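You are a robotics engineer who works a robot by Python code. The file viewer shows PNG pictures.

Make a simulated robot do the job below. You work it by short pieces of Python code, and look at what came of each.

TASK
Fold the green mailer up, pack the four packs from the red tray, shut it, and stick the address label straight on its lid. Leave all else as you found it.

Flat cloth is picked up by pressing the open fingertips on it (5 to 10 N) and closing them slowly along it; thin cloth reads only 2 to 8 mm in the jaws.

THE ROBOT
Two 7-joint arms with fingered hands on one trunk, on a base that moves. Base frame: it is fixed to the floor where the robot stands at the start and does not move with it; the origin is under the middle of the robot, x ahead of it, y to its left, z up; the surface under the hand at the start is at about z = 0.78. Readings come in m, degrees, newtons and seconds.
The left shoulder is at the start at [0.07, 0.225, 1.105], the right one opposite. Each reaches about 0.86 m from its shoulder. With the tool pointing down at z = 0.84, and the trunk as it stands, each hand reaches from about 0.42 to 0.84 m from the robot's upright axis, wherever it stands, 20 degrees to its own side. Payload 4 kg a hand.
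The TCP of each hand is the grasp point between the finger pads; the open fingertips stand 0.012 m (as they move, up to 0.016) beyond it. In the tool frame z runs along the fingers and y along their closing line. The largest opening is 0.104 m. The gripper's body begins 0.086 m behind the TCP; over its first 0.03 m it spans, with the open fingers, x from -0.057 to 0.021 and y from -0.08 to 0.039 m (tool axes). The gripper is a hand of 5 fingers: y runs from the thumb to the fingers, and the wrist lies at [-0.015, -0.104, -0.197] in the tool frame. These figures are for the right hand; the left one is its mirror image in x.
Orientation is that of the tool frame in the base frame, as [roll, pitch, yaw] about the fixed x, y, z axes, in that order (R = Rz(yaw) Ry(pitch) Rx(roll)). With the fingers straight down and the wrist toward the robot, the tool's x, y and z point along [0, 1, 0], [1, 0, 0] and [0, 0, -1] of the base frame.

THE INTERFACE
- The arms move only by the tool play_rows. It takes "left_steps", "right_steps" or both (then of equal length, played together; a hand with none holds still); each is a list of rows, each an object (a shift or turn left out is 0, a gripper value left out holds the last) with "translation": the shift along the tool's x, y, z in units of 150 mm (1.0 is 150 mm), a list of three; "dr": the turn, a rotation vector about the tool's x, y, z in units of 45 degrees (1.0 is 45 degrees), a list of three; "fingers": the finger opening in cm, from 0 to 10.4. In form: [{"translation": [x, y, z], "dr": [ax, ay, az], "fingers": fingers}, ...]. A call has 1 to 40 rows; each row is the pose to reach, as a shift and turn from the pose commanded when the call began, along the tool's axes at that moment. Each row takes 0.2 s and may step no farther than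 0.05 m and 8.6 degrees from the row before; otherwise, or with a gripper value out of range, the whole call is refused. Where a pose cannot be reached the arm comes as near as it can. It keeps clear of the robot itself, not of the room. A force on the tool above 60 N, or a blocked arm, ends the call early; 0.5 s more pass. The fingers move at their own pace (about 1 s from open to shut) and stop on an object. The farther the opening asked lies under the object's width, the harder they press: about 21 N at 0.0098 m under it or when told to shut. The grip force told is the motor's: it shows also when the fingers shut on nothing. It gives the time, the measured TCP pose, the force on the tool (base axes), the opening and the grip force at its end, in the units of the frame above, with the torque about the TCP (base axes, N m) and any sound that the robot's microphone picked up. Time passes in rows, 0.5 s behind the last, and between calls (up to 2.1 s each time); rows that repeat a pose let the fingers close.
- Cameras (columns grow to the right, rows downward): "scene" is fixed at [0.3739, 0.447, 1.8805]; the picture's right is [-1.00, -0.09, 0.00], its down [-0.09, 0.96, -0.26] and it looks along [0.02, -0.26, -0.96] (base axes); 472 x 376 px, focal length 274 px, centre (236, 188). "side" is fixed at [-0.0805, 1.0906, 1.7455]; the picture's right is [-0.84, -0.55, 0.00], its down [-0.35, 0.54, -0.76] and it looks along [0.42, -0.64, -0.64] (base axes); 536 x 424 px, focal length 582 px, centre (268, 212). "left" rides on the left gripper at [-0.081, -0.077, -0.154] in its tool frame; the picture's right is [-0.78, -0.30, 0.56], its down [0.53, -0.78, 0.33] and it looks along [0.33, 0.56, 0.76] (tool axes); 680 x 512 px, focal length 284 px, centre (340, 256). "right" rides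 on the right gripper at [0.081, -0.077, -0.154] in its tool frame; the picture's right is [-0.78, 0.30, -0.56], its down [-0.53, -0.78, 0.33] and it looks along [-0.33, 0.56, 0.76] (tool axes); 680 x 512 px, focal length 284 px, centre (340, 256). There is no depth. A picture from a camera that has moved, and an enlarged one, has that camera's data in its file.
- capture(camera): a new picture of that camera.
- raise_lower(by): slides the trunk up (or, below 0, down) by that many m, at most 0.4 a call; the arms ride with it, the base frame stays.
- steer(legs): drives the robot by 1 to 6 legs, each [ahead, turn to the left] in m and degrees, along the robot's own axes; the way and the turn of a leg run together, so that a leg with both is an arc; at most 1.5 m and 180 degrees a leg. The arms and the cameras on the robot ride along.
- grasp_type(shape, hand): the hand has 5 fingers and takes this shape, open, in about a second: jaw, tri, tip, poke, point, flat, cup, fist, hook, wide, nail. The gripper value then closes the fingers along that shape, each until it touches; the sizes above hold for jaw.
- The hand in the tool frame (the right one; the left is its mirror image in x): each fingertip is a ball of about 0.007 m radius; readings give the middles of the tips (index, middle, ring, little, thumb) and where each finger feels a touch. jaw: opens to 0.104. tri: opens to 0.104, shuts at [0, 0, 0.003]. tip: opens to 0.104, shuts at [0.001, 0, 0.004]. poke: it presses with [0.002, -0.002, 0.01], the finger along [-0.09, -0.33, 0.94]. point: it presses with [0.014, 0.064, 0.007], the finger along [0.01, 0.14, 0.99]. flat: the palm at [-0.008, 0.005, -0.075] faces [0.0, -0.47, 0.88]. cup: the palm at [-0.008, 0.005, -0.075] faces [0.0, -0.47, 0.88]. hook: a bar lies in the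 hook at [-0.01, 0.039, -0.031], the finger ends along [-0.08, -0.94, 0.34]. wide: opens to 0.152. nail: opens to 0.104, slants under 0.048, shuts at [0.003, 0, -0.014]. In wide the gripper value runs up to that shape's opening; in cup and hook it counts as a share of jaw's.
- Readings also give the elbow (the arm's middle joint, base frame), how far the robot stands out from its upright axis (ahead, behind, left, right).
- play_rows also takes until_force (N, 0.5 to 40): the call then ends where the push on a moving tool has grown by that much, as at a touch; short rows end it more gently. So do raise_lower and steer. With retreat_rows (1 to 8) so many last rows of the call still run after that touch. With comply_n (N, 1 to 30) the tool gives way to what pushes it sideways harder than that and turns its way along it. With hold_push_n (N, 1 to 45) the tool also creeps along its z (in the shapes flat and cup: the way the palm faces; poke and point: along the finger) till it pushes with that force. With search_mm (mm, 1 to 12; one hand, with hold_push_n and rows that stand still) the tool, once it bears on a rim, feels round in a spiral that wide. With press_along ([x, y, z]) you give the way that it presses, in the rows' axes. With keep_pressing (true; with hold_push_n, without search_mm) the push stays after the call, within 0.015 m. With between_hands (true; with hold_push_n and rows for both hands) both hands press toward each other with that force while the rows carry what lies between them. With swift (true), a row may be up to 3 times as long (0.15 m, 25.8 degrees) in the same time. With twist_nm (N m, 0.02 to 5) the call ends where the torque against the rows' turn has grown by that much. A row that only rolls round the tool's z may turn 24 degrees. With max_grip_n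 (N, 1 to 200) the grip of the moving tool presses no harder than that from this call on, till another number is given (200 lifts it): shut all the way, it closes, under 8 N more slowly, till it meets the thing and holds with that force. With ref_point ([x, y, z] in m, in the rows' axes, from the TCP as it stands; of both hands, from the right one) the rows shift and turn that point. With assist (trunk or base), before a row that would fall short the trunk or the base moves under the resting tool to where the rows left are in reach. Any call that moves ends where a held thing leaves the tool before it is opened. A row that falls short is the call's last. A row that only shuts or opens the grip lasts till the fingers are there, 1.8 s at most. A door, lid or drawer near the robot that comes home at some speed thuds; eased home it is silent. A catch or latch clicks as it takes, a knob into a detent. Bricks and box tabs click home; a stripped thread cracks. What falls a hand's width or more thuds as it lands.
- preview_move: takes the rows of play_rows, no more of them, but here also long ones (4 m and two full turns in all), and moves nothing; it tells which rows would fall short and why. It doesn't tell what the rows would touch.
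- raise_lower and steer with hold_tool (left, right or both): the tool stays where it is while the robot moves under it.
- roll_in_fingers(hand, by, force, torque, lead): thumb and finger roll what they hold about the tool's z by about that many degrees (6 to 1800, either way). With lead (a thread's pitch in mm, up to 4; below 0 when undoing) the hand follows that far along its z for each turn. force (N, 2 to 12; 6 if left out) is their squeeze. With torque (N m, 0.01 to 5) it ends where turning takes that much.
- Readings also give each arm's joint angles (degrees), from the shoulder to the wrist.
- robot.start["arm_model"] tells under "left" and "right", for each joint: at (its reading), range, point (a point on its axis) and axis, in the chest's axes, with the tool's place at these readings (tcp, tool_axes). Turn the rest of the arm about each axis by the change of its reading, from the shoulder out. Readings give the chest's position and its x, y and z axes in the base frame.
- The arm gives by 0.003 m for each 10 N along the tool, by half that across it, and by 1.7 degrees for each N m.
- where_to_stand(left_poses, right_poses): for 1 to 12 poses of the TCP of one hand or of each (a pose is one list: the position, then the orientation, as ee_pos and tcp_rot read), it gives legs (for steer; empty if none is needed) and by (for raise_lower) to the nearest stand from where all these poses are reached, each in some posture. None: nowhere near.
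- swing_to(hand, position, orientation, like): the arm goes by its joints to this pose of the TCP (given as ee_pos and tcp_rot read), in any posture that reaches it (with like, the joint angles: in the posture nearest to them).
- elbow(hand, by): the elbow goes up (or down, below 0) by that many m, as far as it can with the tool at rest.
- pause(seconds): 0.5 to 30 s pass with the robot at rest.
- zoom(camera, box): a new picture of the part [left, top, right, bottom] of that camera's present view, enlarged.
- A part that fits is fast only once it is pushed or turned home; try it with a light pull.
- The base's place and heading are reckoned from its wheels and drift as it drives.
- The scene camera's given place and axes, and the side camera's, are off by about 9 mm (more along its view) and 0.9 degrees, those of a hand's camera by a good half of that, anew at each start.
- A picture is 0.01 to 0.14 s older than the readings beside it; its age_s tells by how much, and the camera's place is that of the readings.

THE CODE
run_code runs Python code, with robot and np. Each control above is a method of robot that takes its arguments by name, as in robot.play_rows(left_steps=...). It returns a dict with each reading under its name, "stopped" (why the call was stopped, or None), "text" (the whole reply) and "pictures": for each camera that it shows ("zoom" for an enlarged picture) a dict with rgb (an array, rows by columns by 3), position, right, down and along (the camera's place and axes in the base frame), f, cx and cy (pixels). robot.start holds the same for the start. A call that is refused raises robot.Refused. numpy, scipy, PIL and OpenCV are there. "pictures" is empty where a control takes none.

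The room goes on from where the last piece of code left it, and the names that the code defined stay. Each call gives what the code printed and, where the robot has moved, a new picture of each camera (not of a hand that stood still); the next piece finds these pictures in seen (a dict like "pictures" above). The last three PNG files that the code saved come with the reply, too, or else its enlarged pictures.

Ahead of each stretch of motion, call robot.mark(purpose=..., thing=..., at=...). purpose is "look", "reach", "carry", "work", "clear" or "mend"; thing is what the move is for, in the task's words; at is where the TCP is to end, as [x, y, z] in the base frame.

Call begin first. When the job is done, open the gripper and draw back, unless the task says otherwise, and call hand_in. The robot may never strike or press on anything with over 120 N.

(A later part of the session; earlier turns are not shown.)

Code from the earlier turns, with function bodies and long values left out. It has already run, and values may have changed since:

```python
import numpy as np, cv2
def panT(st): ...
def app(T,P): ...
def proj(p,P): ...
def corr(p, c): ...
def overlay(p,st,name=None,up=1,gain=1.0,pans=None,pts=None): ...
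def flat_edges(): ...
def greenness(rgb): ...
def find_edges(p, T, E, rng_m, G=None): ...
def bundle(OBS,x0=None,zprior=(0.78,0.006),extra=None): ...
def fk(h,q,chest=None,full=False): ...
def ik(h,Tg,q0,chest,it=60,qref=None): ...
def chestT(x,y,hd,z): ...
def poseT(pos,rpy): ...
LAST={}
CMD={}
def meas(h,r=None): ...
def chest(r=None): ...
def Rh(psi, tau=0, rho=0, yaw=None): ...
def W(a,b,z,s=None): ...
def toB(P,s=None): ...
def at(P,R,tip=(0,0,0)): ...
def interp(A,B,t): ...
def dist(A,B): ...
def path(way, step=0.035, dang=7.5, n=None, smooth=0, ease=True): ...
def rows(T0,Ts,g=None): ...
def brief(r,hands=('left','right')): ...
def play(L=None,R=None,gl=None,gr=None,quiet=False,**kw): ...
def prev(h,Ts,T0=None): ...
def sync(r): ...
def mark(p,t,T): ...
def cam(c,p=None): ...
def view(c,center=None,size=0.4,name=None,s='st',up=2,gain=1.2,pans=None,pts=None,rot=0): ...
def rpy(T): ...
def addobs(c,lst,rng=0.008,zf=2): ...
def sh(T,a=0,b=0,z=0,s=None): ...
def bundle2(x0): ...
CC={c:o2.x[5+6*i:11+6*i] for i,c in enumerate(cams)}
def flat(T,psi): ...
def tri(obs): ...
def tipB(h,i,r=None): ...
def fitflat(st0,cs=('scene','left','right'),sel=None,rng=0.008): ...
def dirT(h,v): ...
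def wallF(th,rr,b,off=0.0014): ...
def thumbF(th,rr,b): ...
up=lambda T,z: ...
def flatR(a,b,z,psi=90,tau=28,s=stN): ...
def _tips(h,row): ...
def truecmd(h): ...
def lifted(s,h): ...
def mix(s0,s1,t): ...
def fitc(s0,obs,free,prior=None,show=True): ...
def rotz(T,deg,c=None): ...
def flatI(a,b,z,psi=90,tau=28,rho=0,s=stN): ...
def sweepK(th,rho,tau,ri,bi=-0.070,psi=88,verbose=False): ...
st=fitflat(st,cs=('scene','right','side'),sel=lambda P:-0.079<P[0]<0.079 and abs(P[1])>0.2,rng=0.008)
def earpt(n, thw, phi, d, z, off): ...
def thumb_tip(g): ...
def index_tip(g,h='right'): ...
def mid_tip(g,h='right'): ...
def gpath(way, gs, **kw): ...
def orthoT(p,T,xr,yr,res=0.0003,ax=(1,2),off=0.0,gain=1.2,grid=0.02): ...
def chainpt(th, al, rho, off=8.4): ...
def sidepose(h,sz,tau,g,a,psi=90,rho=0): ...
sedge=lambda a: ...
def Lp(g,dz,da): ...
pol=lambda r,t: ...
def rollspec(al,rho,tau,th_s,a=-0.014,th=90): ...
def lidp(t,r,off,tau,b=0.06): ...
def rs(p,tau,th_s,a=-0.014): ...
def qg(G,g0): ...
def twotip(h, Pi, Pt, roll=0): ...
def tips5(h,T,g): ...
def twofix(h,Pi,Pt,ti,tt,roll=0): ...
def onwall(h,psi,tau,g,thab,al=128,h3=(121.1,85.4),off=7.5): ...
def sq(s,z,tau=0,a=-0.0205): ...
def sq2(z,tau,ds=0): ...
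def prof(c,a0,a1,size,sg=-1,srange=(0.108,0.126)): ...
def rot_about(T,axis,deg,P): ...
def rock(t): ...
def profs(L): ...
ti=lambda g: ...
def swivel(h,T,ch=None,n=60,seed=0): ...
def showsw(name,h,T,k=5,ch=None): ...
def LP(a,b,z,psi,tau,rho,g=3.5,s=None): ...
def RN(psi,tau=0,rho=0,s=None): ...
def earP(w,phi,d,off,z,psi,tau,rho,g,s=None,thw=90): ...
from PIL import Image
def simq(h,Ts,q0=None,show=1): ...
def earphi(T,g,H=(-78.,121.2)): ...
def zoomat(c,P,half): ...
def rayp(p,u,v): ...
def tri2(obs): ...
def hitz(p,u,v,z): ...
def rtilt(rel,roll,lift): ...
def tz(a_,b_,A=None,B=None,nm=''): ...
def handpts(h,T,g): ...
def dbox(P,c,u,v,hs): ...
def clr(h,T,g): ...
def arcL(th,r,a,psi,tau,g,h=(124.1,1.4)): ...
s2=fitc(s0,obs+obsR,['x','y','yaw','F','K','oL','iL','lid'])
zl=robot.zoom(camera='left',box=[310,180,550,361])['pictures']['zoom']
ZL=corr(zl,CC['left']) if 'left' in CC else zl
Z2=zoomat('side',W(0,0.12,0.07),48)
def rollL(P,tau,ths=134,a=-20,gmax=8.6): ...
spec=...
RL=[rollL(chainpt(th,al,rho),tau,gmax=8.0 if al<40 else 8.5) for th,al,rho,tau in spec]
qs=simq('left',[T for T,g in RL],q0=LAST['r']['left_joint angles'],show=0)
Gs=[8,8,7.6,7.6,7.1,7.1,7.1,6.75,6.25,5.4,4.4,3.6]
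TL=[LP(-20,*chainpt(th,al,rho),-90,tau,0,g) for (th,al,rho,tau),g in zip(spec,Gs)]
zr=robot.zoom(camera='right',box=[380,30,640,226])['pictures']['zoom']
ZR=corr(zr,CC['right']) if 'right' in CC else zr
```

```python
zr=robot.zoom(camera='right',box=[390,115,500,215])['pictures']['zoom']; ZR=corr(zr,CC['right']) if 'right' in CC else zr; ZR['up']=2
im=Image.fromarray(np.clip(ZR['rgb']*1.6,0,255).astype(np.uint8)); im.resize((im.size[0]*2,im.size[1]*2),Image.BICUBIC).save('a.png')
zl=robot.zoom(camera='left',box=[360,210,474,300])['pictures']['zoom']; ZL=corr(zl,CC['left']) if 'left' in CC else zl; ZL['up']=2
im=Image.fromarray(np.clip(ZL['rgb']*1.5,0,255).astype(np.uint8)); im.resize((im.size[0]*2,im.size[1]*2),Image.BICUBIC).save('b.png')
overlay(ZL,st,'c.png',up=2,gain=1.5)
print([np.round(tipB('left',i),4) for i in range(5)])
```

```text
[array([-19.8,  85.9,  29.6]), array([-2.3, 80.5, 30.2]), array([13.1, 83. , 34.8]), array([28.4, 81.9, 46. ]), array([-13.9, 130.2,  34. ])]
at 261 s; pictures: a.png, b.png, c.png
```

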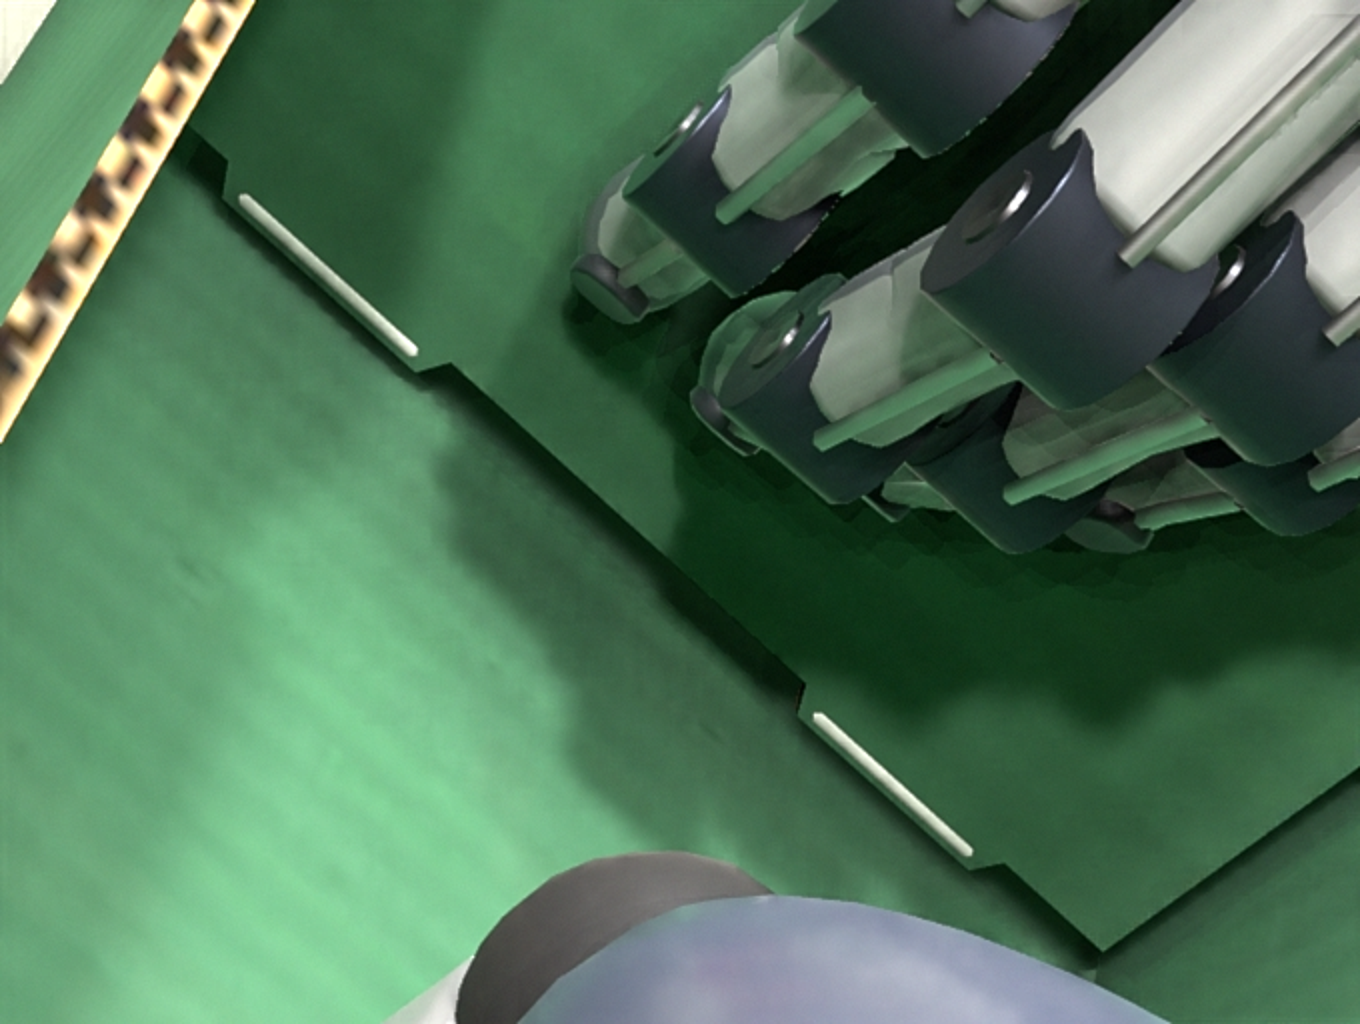

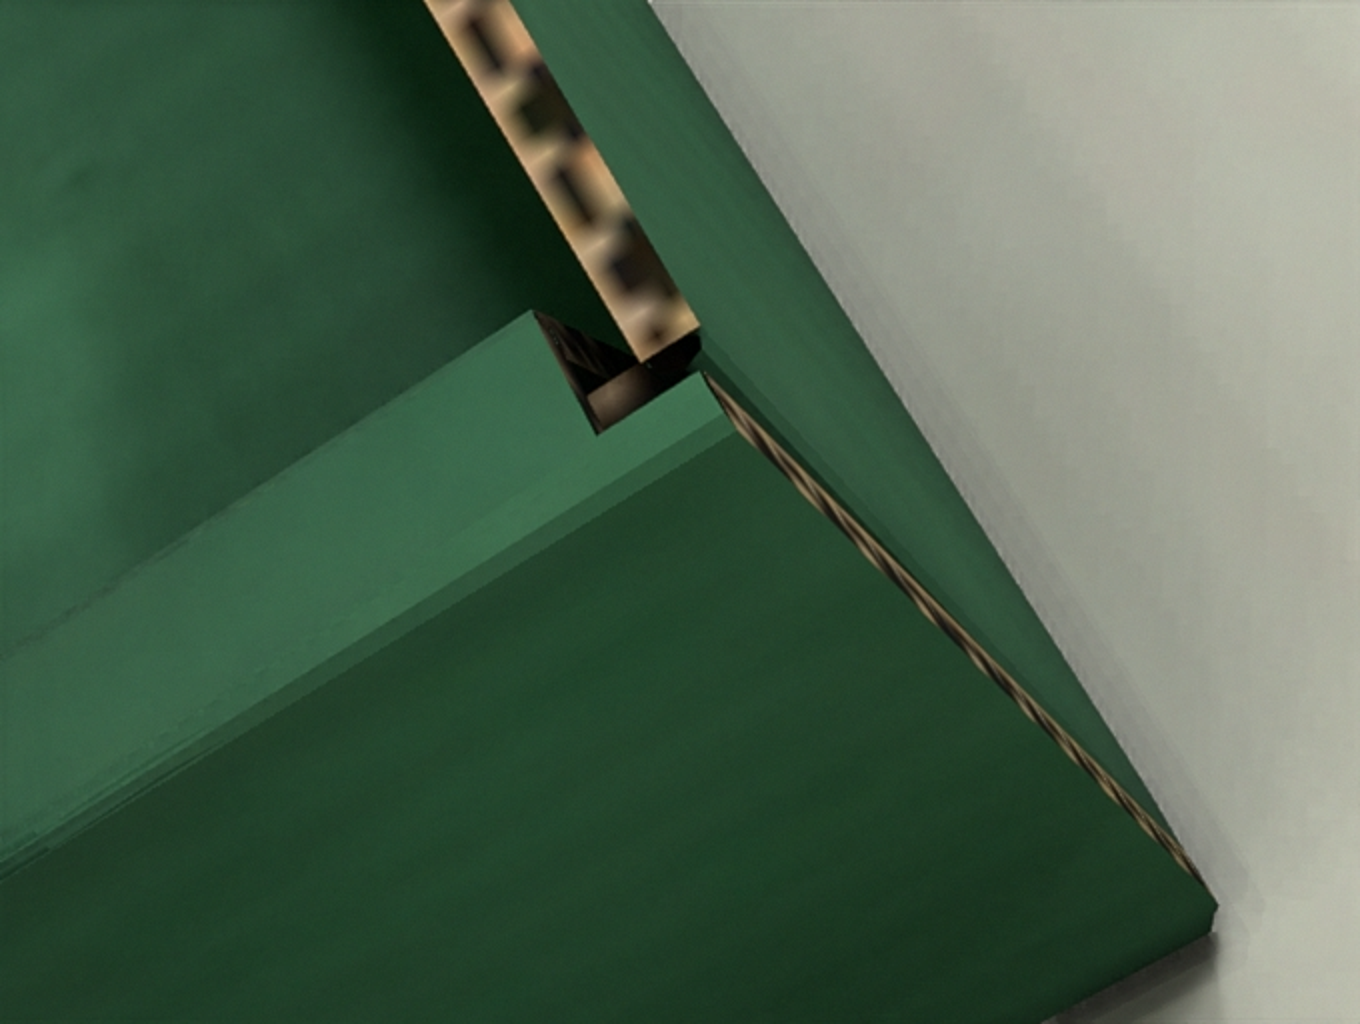

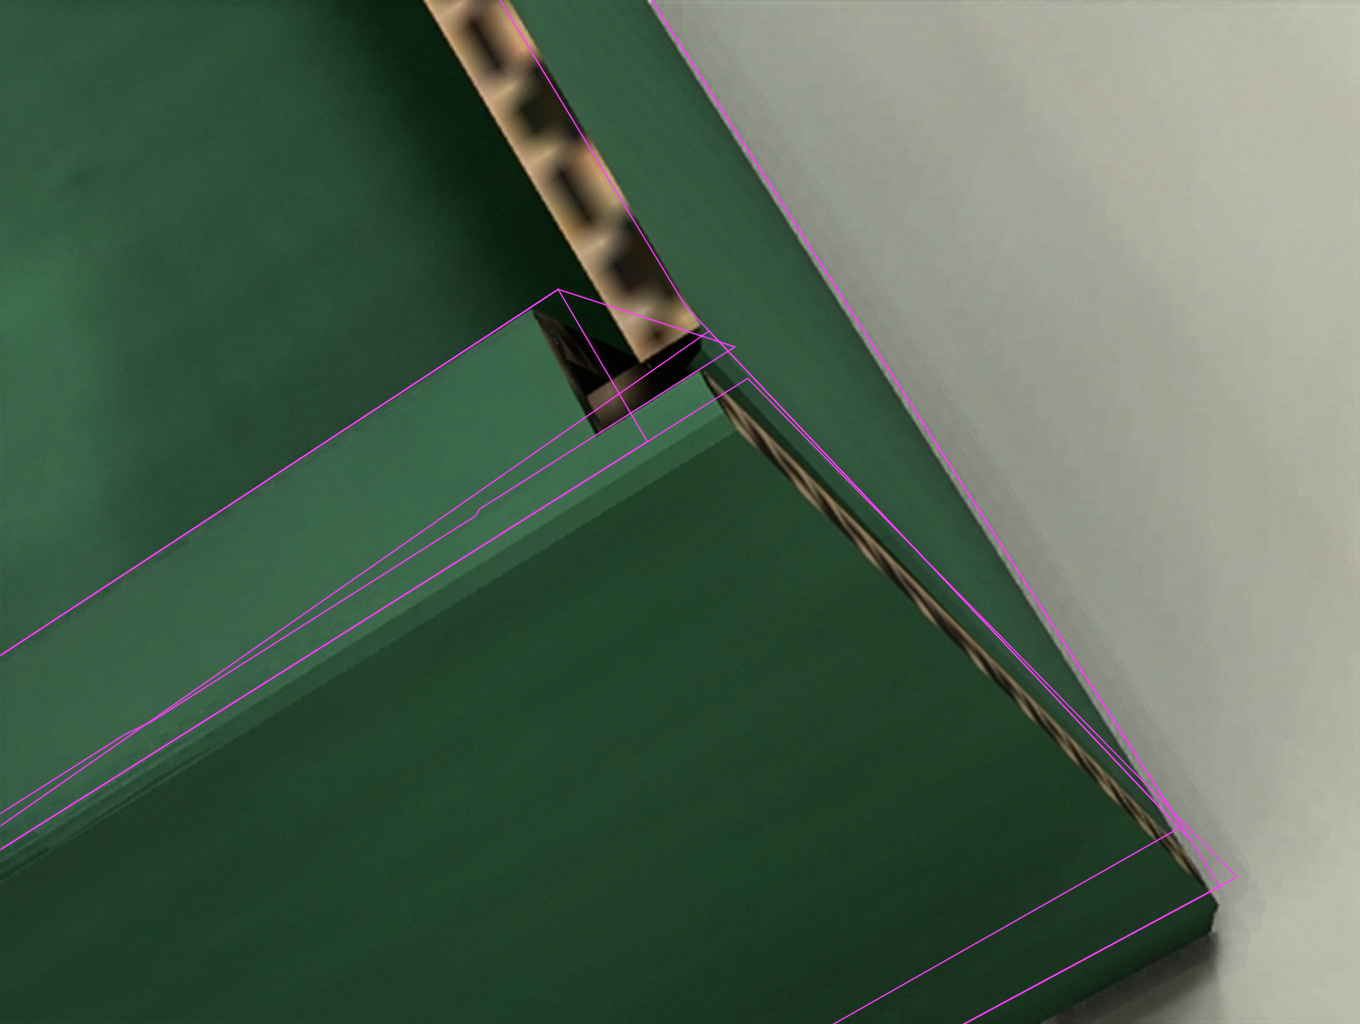

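```python
def TP(a,b,z,psi,tau,rho): return at(W(a/1000,b/1000,z/1000),Rh(psi,tau,rho))
print(np.round(toB(CMD['left'][:3,3])*1000,1))
sq=[(110.5,33.5,0,2.8),(113,33.5,2,2.0),(116,33,4,1.2),(118.5,32.5,6,0.4),(119.5,32.5,7,0),(119.5,32.5,7,0)]
TL=[TP(-14,s,z,-90,t,0) for s,z,t,g in sq]
mark('work','press the left inner wall out against the ears',TL[-1])
r=play(L=TL,gl=[x[3] for x in sq],until_force=16)
def lookL():
    global ZR,ZL
    zr=robot.zoom(camera='right',box=[385,90,515,200])['pictures']['zoom']; ZR=corr(zr,CC['right']) if 'right' in CC else zr; ZR['up']=2
    im=Image.fromarray(np.clip(ZR['rgb']*1.6,0,255).astype(np.uint8)); im.resize((im.size[0]*2,im.size[1]*2),Image.BICUBIC).save('a.png')
    zl=robot.zoom(camera='left',box=[340,180,490,300])['pictures']['zoom']; ZL=corr(zl,CC['left']) if 'left' in CC else zl; ZL['up']=2
    im=Image.fromarray(np.clip(ZL['rgb']*1.5,0,255).astype(np.uint8)); im.resize((im.size[0]*2,im.size[1]*2),Image.BICUBIC).save('b.png')
    print([np.round(tipB('left',i),1).tolist() for i in range(5)])
lookL()
```

```text
[-14.  108.   33.2]
t=262.6 stopped=None
 l B=[-13.  118.9  35. ] F_B=[-0.4 -0.   3. ] gap=0.0200 gf=20.7 q=[39, 42, -55, 94, 89, -59, -55] err=2.8mm 0.5deg
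 r B=[ -30.5 -118.9   13. ] F_B=[-2.1 -1.3 25.9] gap=0.0081 gf=20.6 q=[34, 27, -39, 84, 74, -87, -65] err=15.2mm 0.7deg
  | left_touch: [[-0.0058, 0.0117, 0.0048], [0.0117, 0.0115, 0.0028], [0.0272, 0.0106, -0.0017], [0.0425, 0.0117, -0.0121], [-0.0007, -0.0068, 0.0026]]
  | right_touch: [[0.0049, 0.0075, 0.0075], [-0.0122, 0.0029, 0.0029], [-0.026, 0.0026, -0.0004], -, [0.0013, -0.0052, 0.0023]]
  | left joints allow a turn about the tool's z of: [140.0, -150.0]
  | stops so far: 1, the hardest at 61 N
[[-19.3, 102.8, 32.7], [-1.3, 101.8, 34.2], [13.6, 102.0, 37.5], [29.9, 105.2, 50.2], [-13.9, 130.8, 32.7]]
at 263 s; pictures: scene, left, side, a.png, b.png
```

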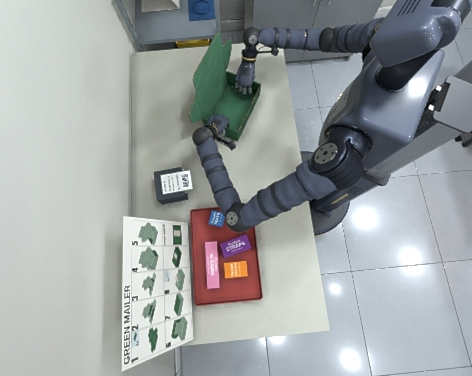

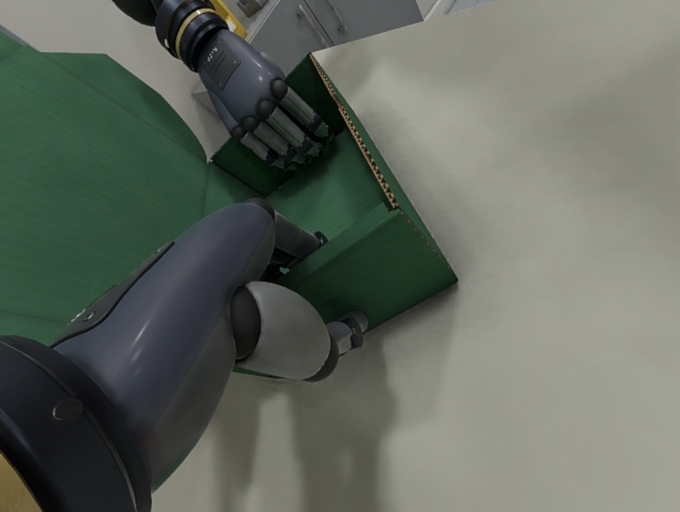

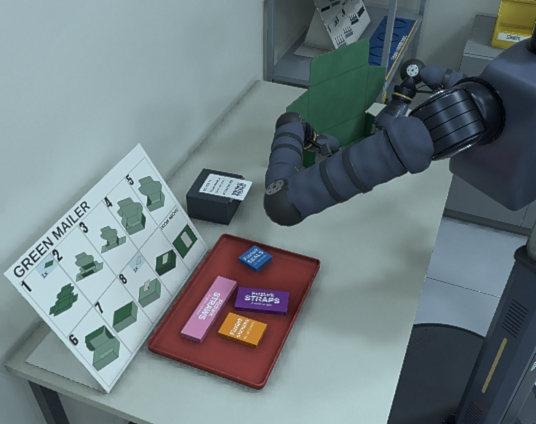

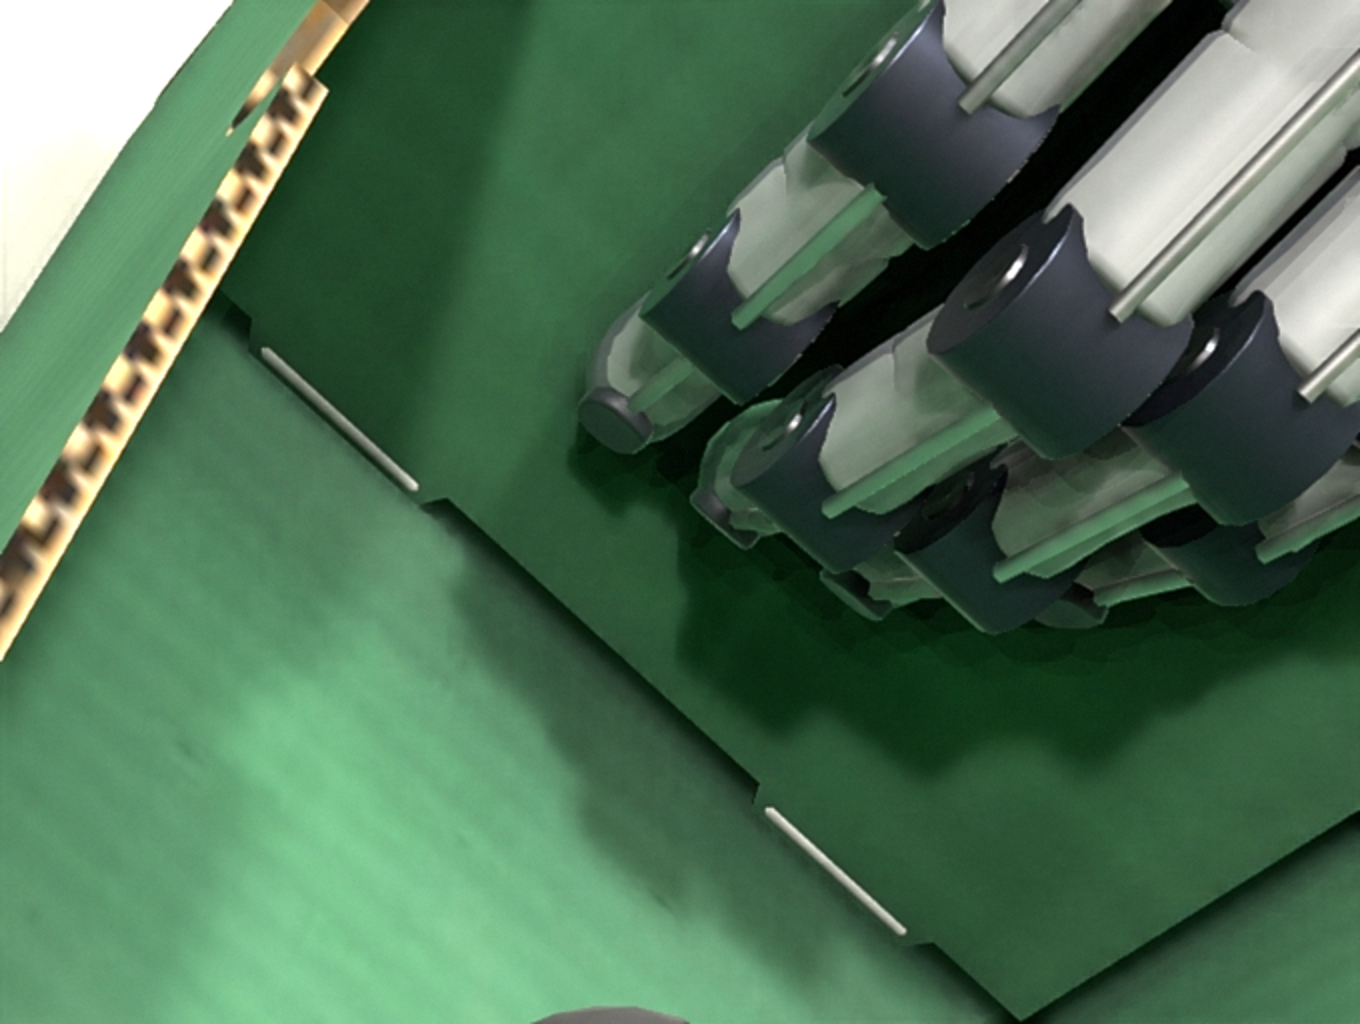

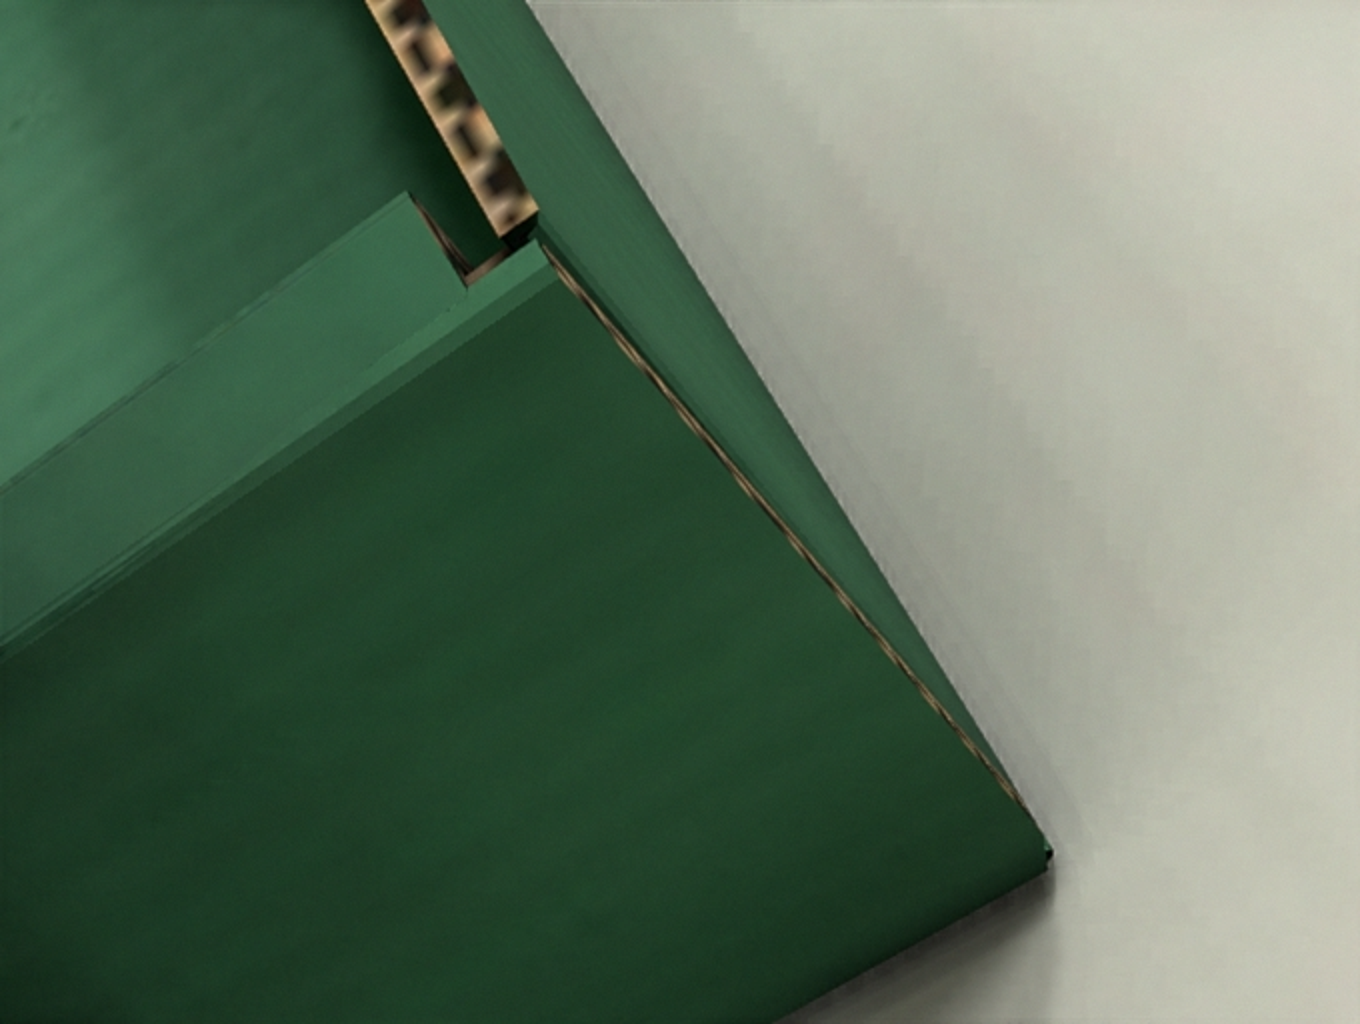

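```python
sq=[(119.5,34,10),(119.5,34.5,13),(119.5,35,16)]
TL=[TP(-14,s,z,-90,t,0) for s,z,t in sq]
mark('work','press the left inner wall out against the ears',TL[-1])
r=play(L=TL,gl=[0]*3,until_force=16)
lookL()
```

```text
t=264.4 stopped=None
 l B=[-14.7 121.6  34.5] F_B=[-0.8  3.4 -0.5] gap=0.0116 gf=20.2 q=[35, 42, -50, 92, 99, -58, -66] err=2.3mm 0.7deg
 r B=[ -30.5 -118.9   12.9] F_B=[-2.5 -0.7 26.7] gap=0.0084 gf=21.1 q=[34, 27, -39, 84, 74, -87, -65] err=15.1mm 0.8deg
  | left_touch: [[-0.0059, 0.0061, 0.0013], [0.011, 0.0062, 0.0009], [0.0268, 0.0073, -0.0019], [0.0423, 0.0101, -0.013], [-0.0004, -0.0041, 0.0027]]
  | right_touch: [[0.0059, 0.0077, 0.0063], [-0.0114, 0.003, 0.003], [-0.0264, 0.001, 0.0002], -, [0.0001, -0.0055, 0.0015]]
  | left joints allow a turn about the tool's z of: [140.0, -150.0]
  | stops so far: 1, the hardest at 61 N
[[-20.7, 110.8, 34.2], [-3.7, 109.4, 35.6], [13.0, 109.0, 39.6], [27.0, 111.5, 50.1], [-14.2, 130.2, 31.7]]
at 264 s; pictures: scene, left, side, a.png, b.png
```

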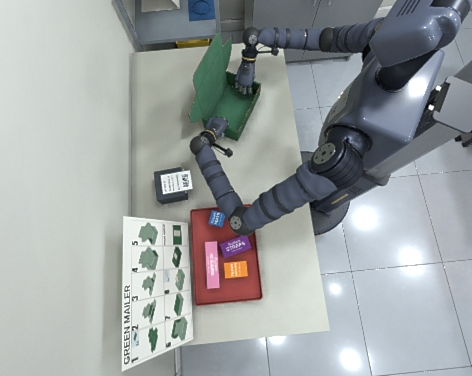

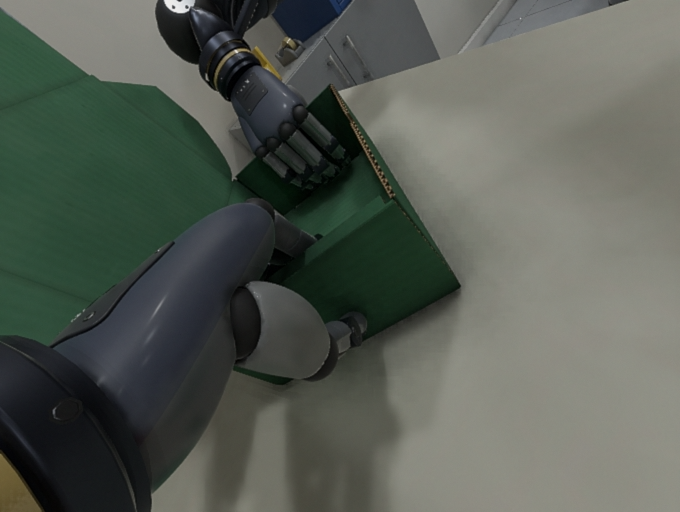

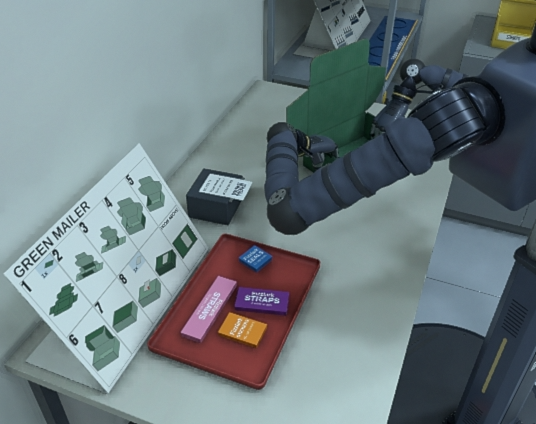

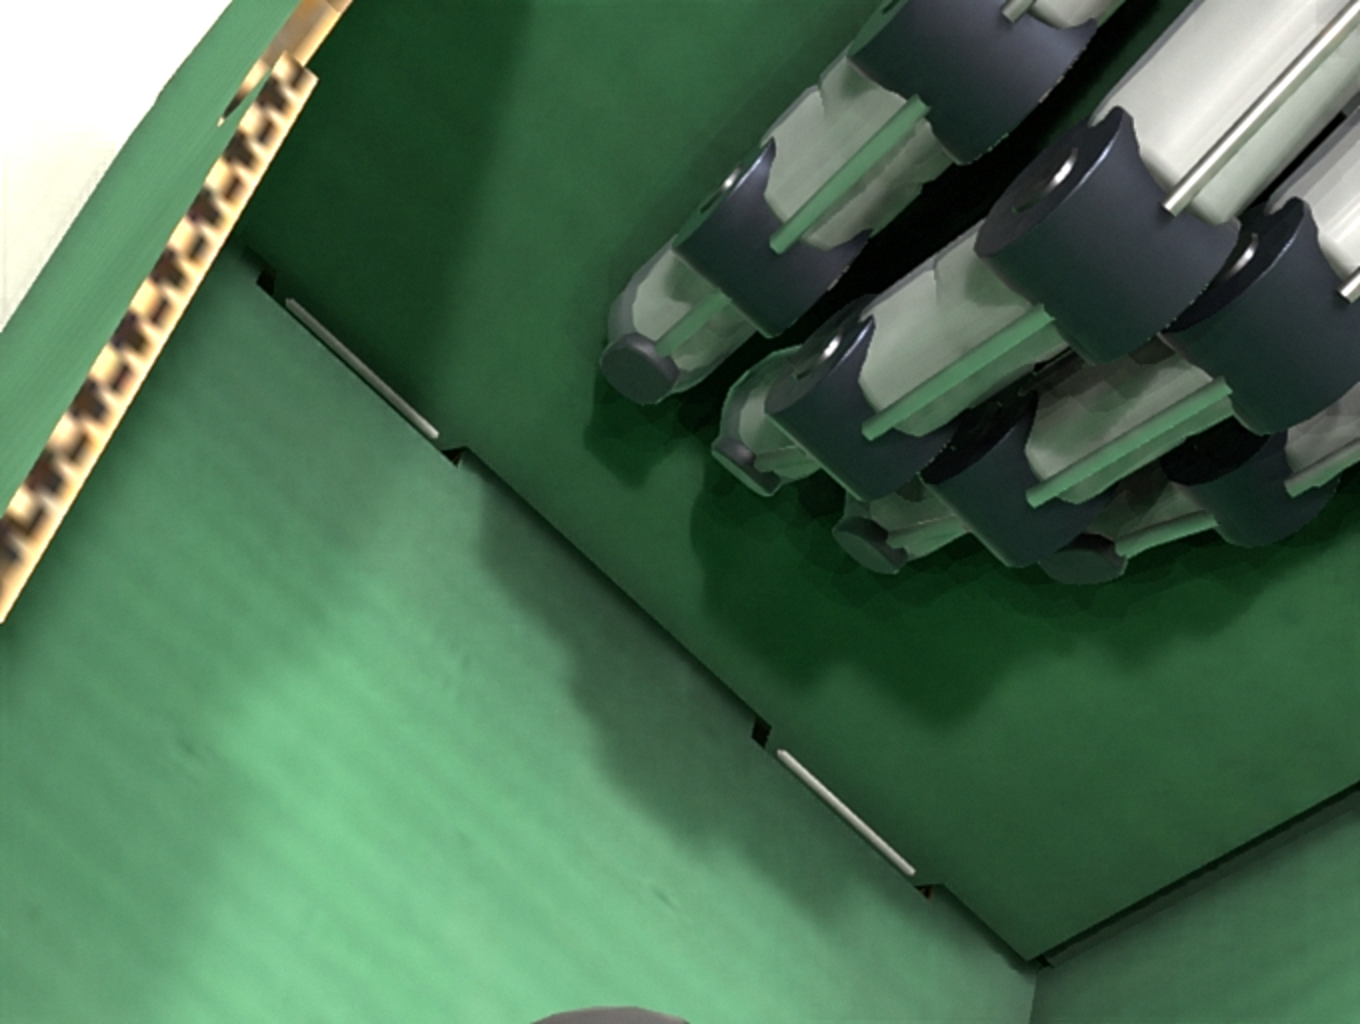

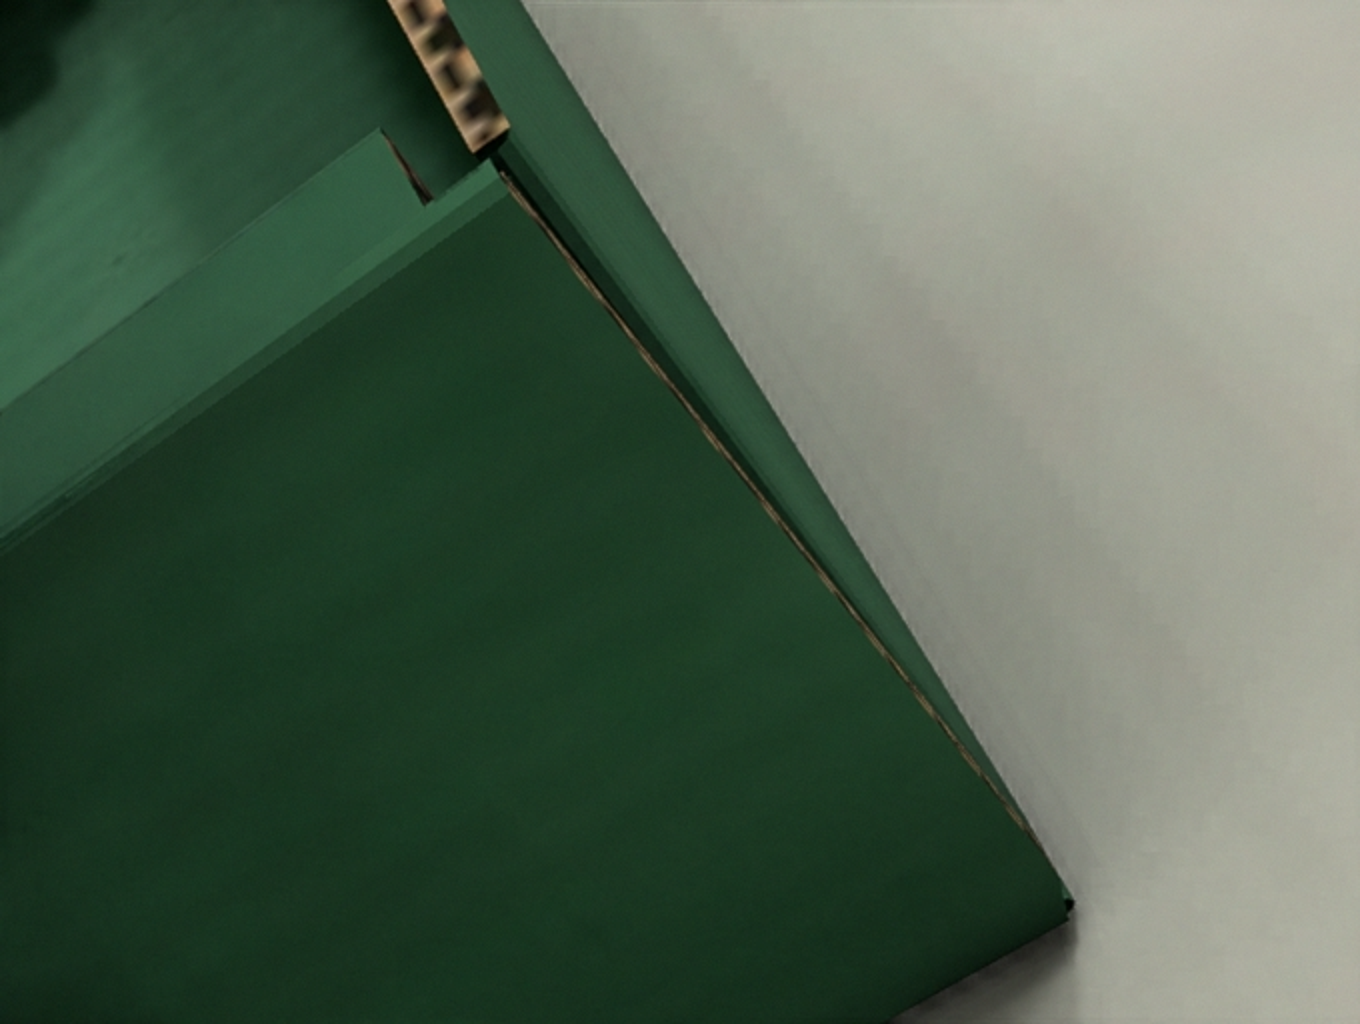

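```python
sq=[(34,13,-3),(32,10,-7),(30,8,-11),(28,6,-14),(27,5,-16)]
TL=[TP(-15,120.5,z,-90,t,p) for z,t,p in sq]; TL+=[TL[-1]]*5
mark('work','press the top of the left side wall down till its tabs click',TL[-1])
r=play(L=TL,gl=[0]*len(TL),hold_push_n=36,max_grip_n=9)
lookL()
```

```text
t=266.6 stopped=None
 l B=[-13.4 114.4  15.6] F_B=[ 0.2  7.2 37. ] gap=0.0146 gf=8.9 q=[43, 35, -57, 81, 95, -69, -56] err=0.0mm 0.0deg
 r B=[ -30.9 -119.    13. ] F_B=[ 2.9 -0.  22.7] gap=0.0079 gf=20.9 q=[34, 27, -39, 84, 74, -87, -65] err=15.1mm 1.2deg
  | left_mean force: [1.03, 7.63, 34.72]
  | left_touch: [-, -, [0.0304, 0.0087, 0.0068], -, [0.0, -0.0106, 0.0034]]
  | right_mean force: [2.44, -1.08, 22.81]
  | right_touch: [[0.0047, 0.0069, 0.0065], [-0.0105, 0.0032, 0.0022], [-0.0273, 0.0017, -0.0006], -, [0.0005, -0.0056, 0.002]]
  | left joints allow a turn about the tool's z of: [120.0, -210.0]
  | heard: click, click
  | stops so far: 1, the hardest at 61 N
[[-19.3, 107.2, 15.8], [-3.7, 100.6, 12.3], [13.8, 103.7, 12.1], [31.0, 103.0, 19.4], [-14.7, 128.6, 11.4]]
at 267 s; pictures: scene, left, side, a.png, b.png
```

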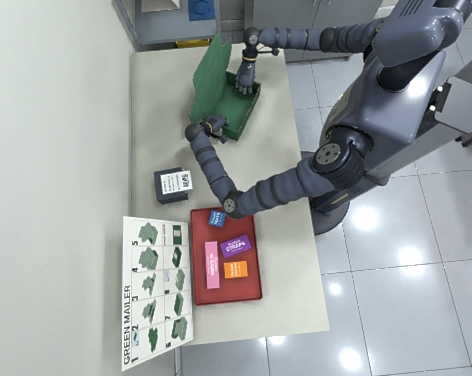

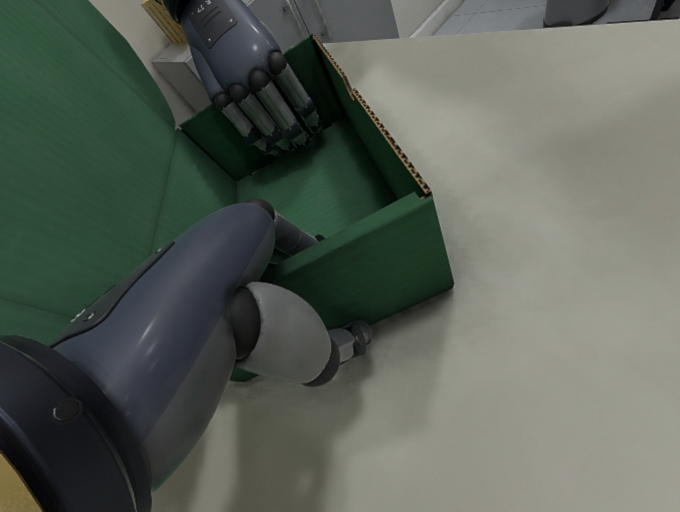

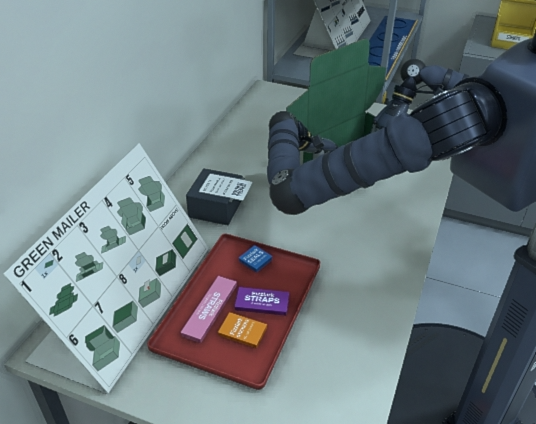

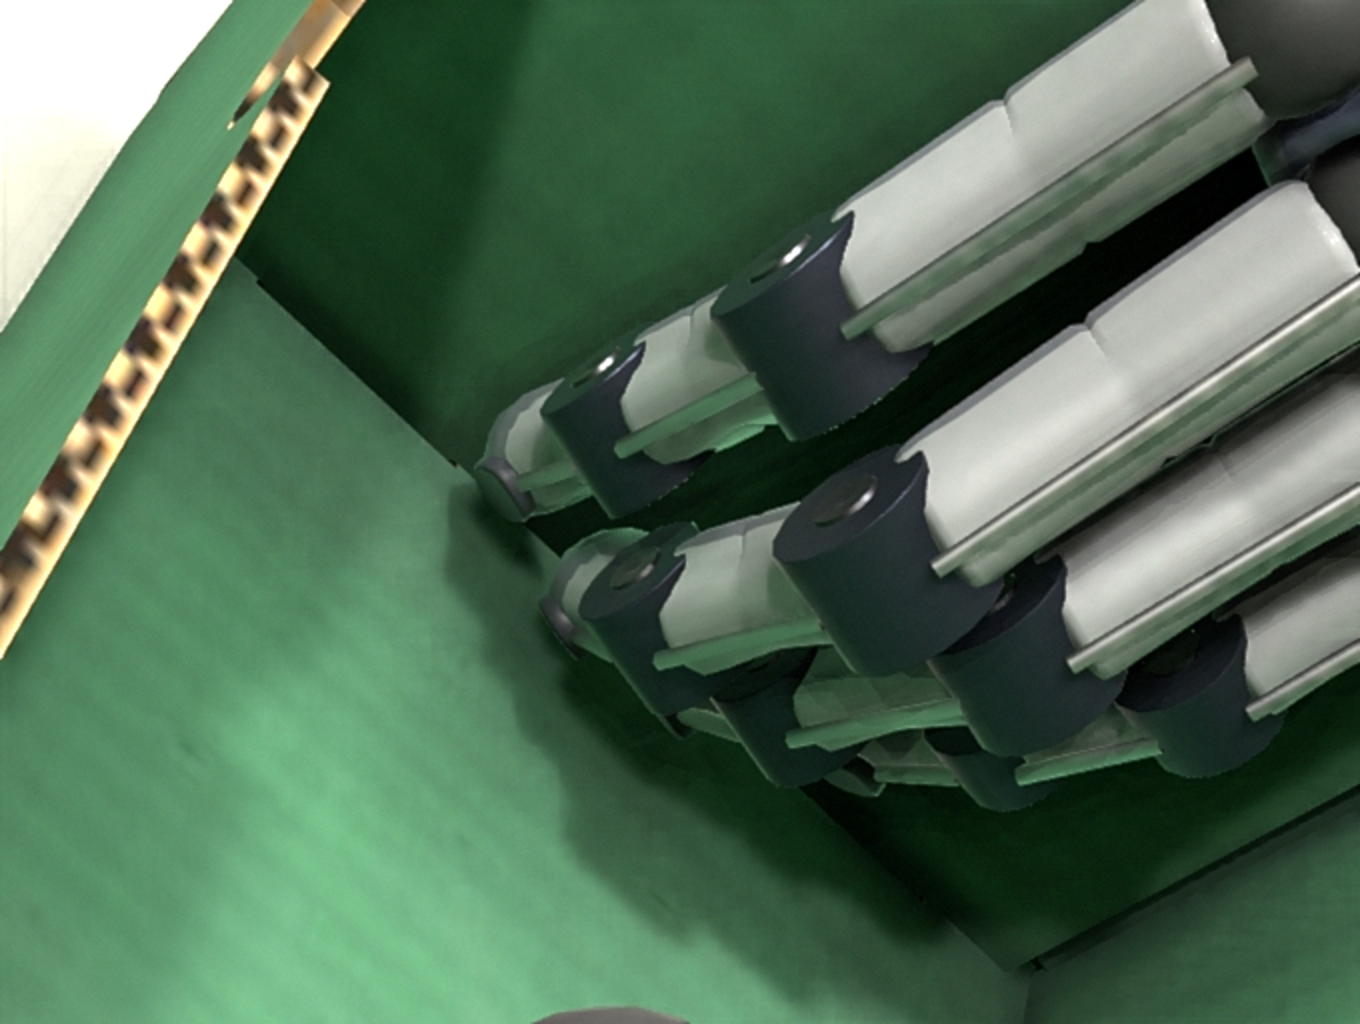

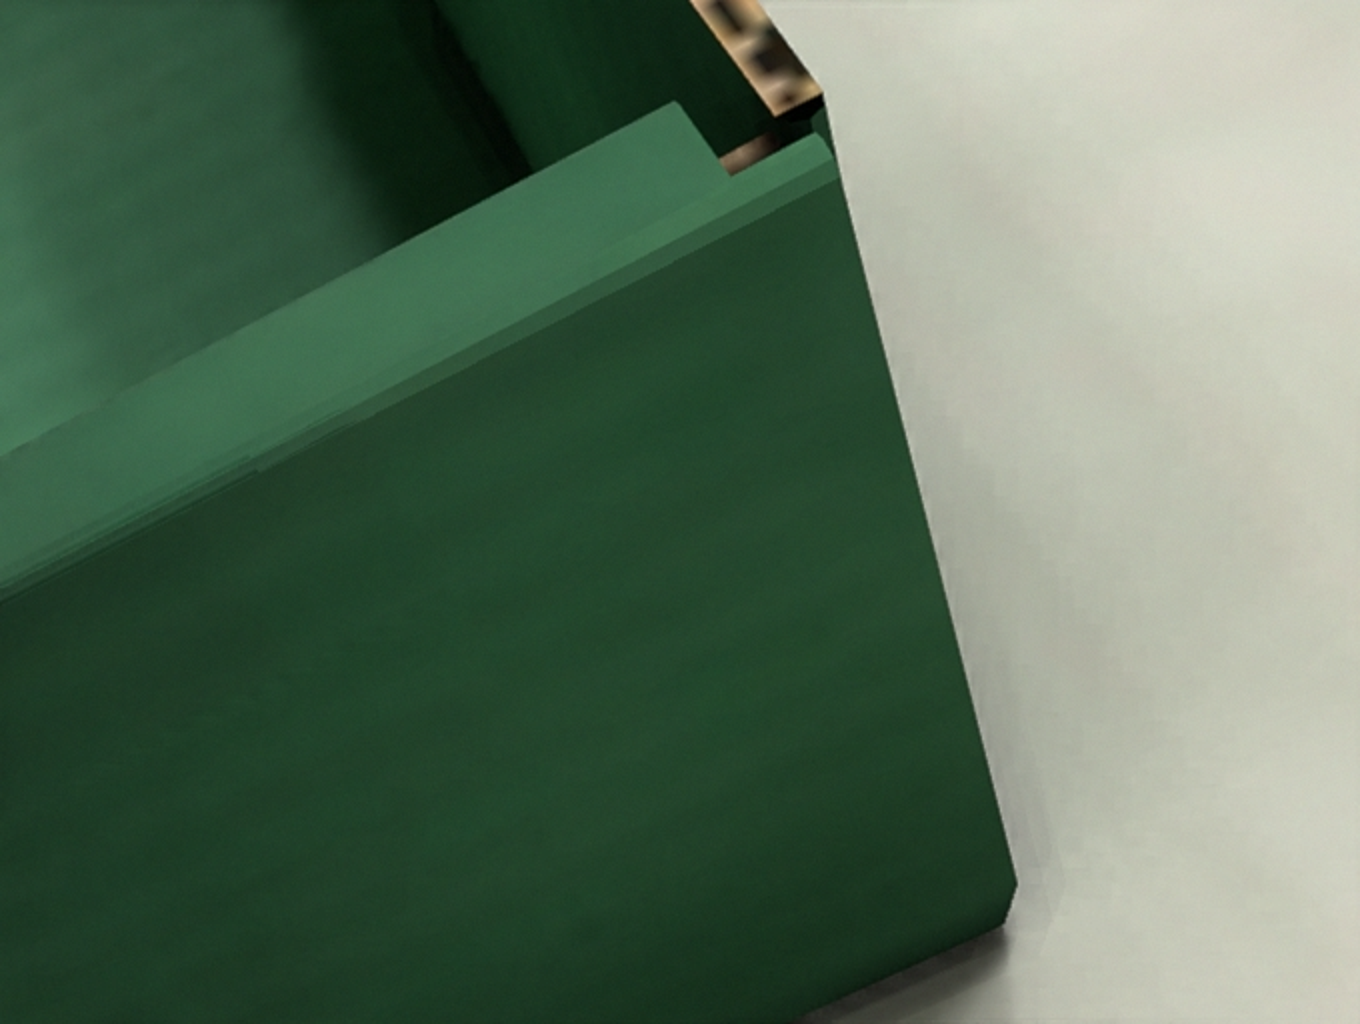

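```python
st.update(oL=90,sL=82,iL=98,eFL=90,eKL=90)
CMD['left']=truecmd('left')
P1=zoomat('scene',(0.47,0.45,0.81),50); P2=zoomat('side',(0.47,0.45,0.81),75)
for z,n in ((P1,'a.png'),(P2,'b.png')):
    im=Image.fromarray(z['rgb']); im.resize((im.size[0]*3,im.size[1]*3),Image.BICUBIC).save(n)
```

```text
at 267 s; pictures: scene, side, a.png, b.png
```

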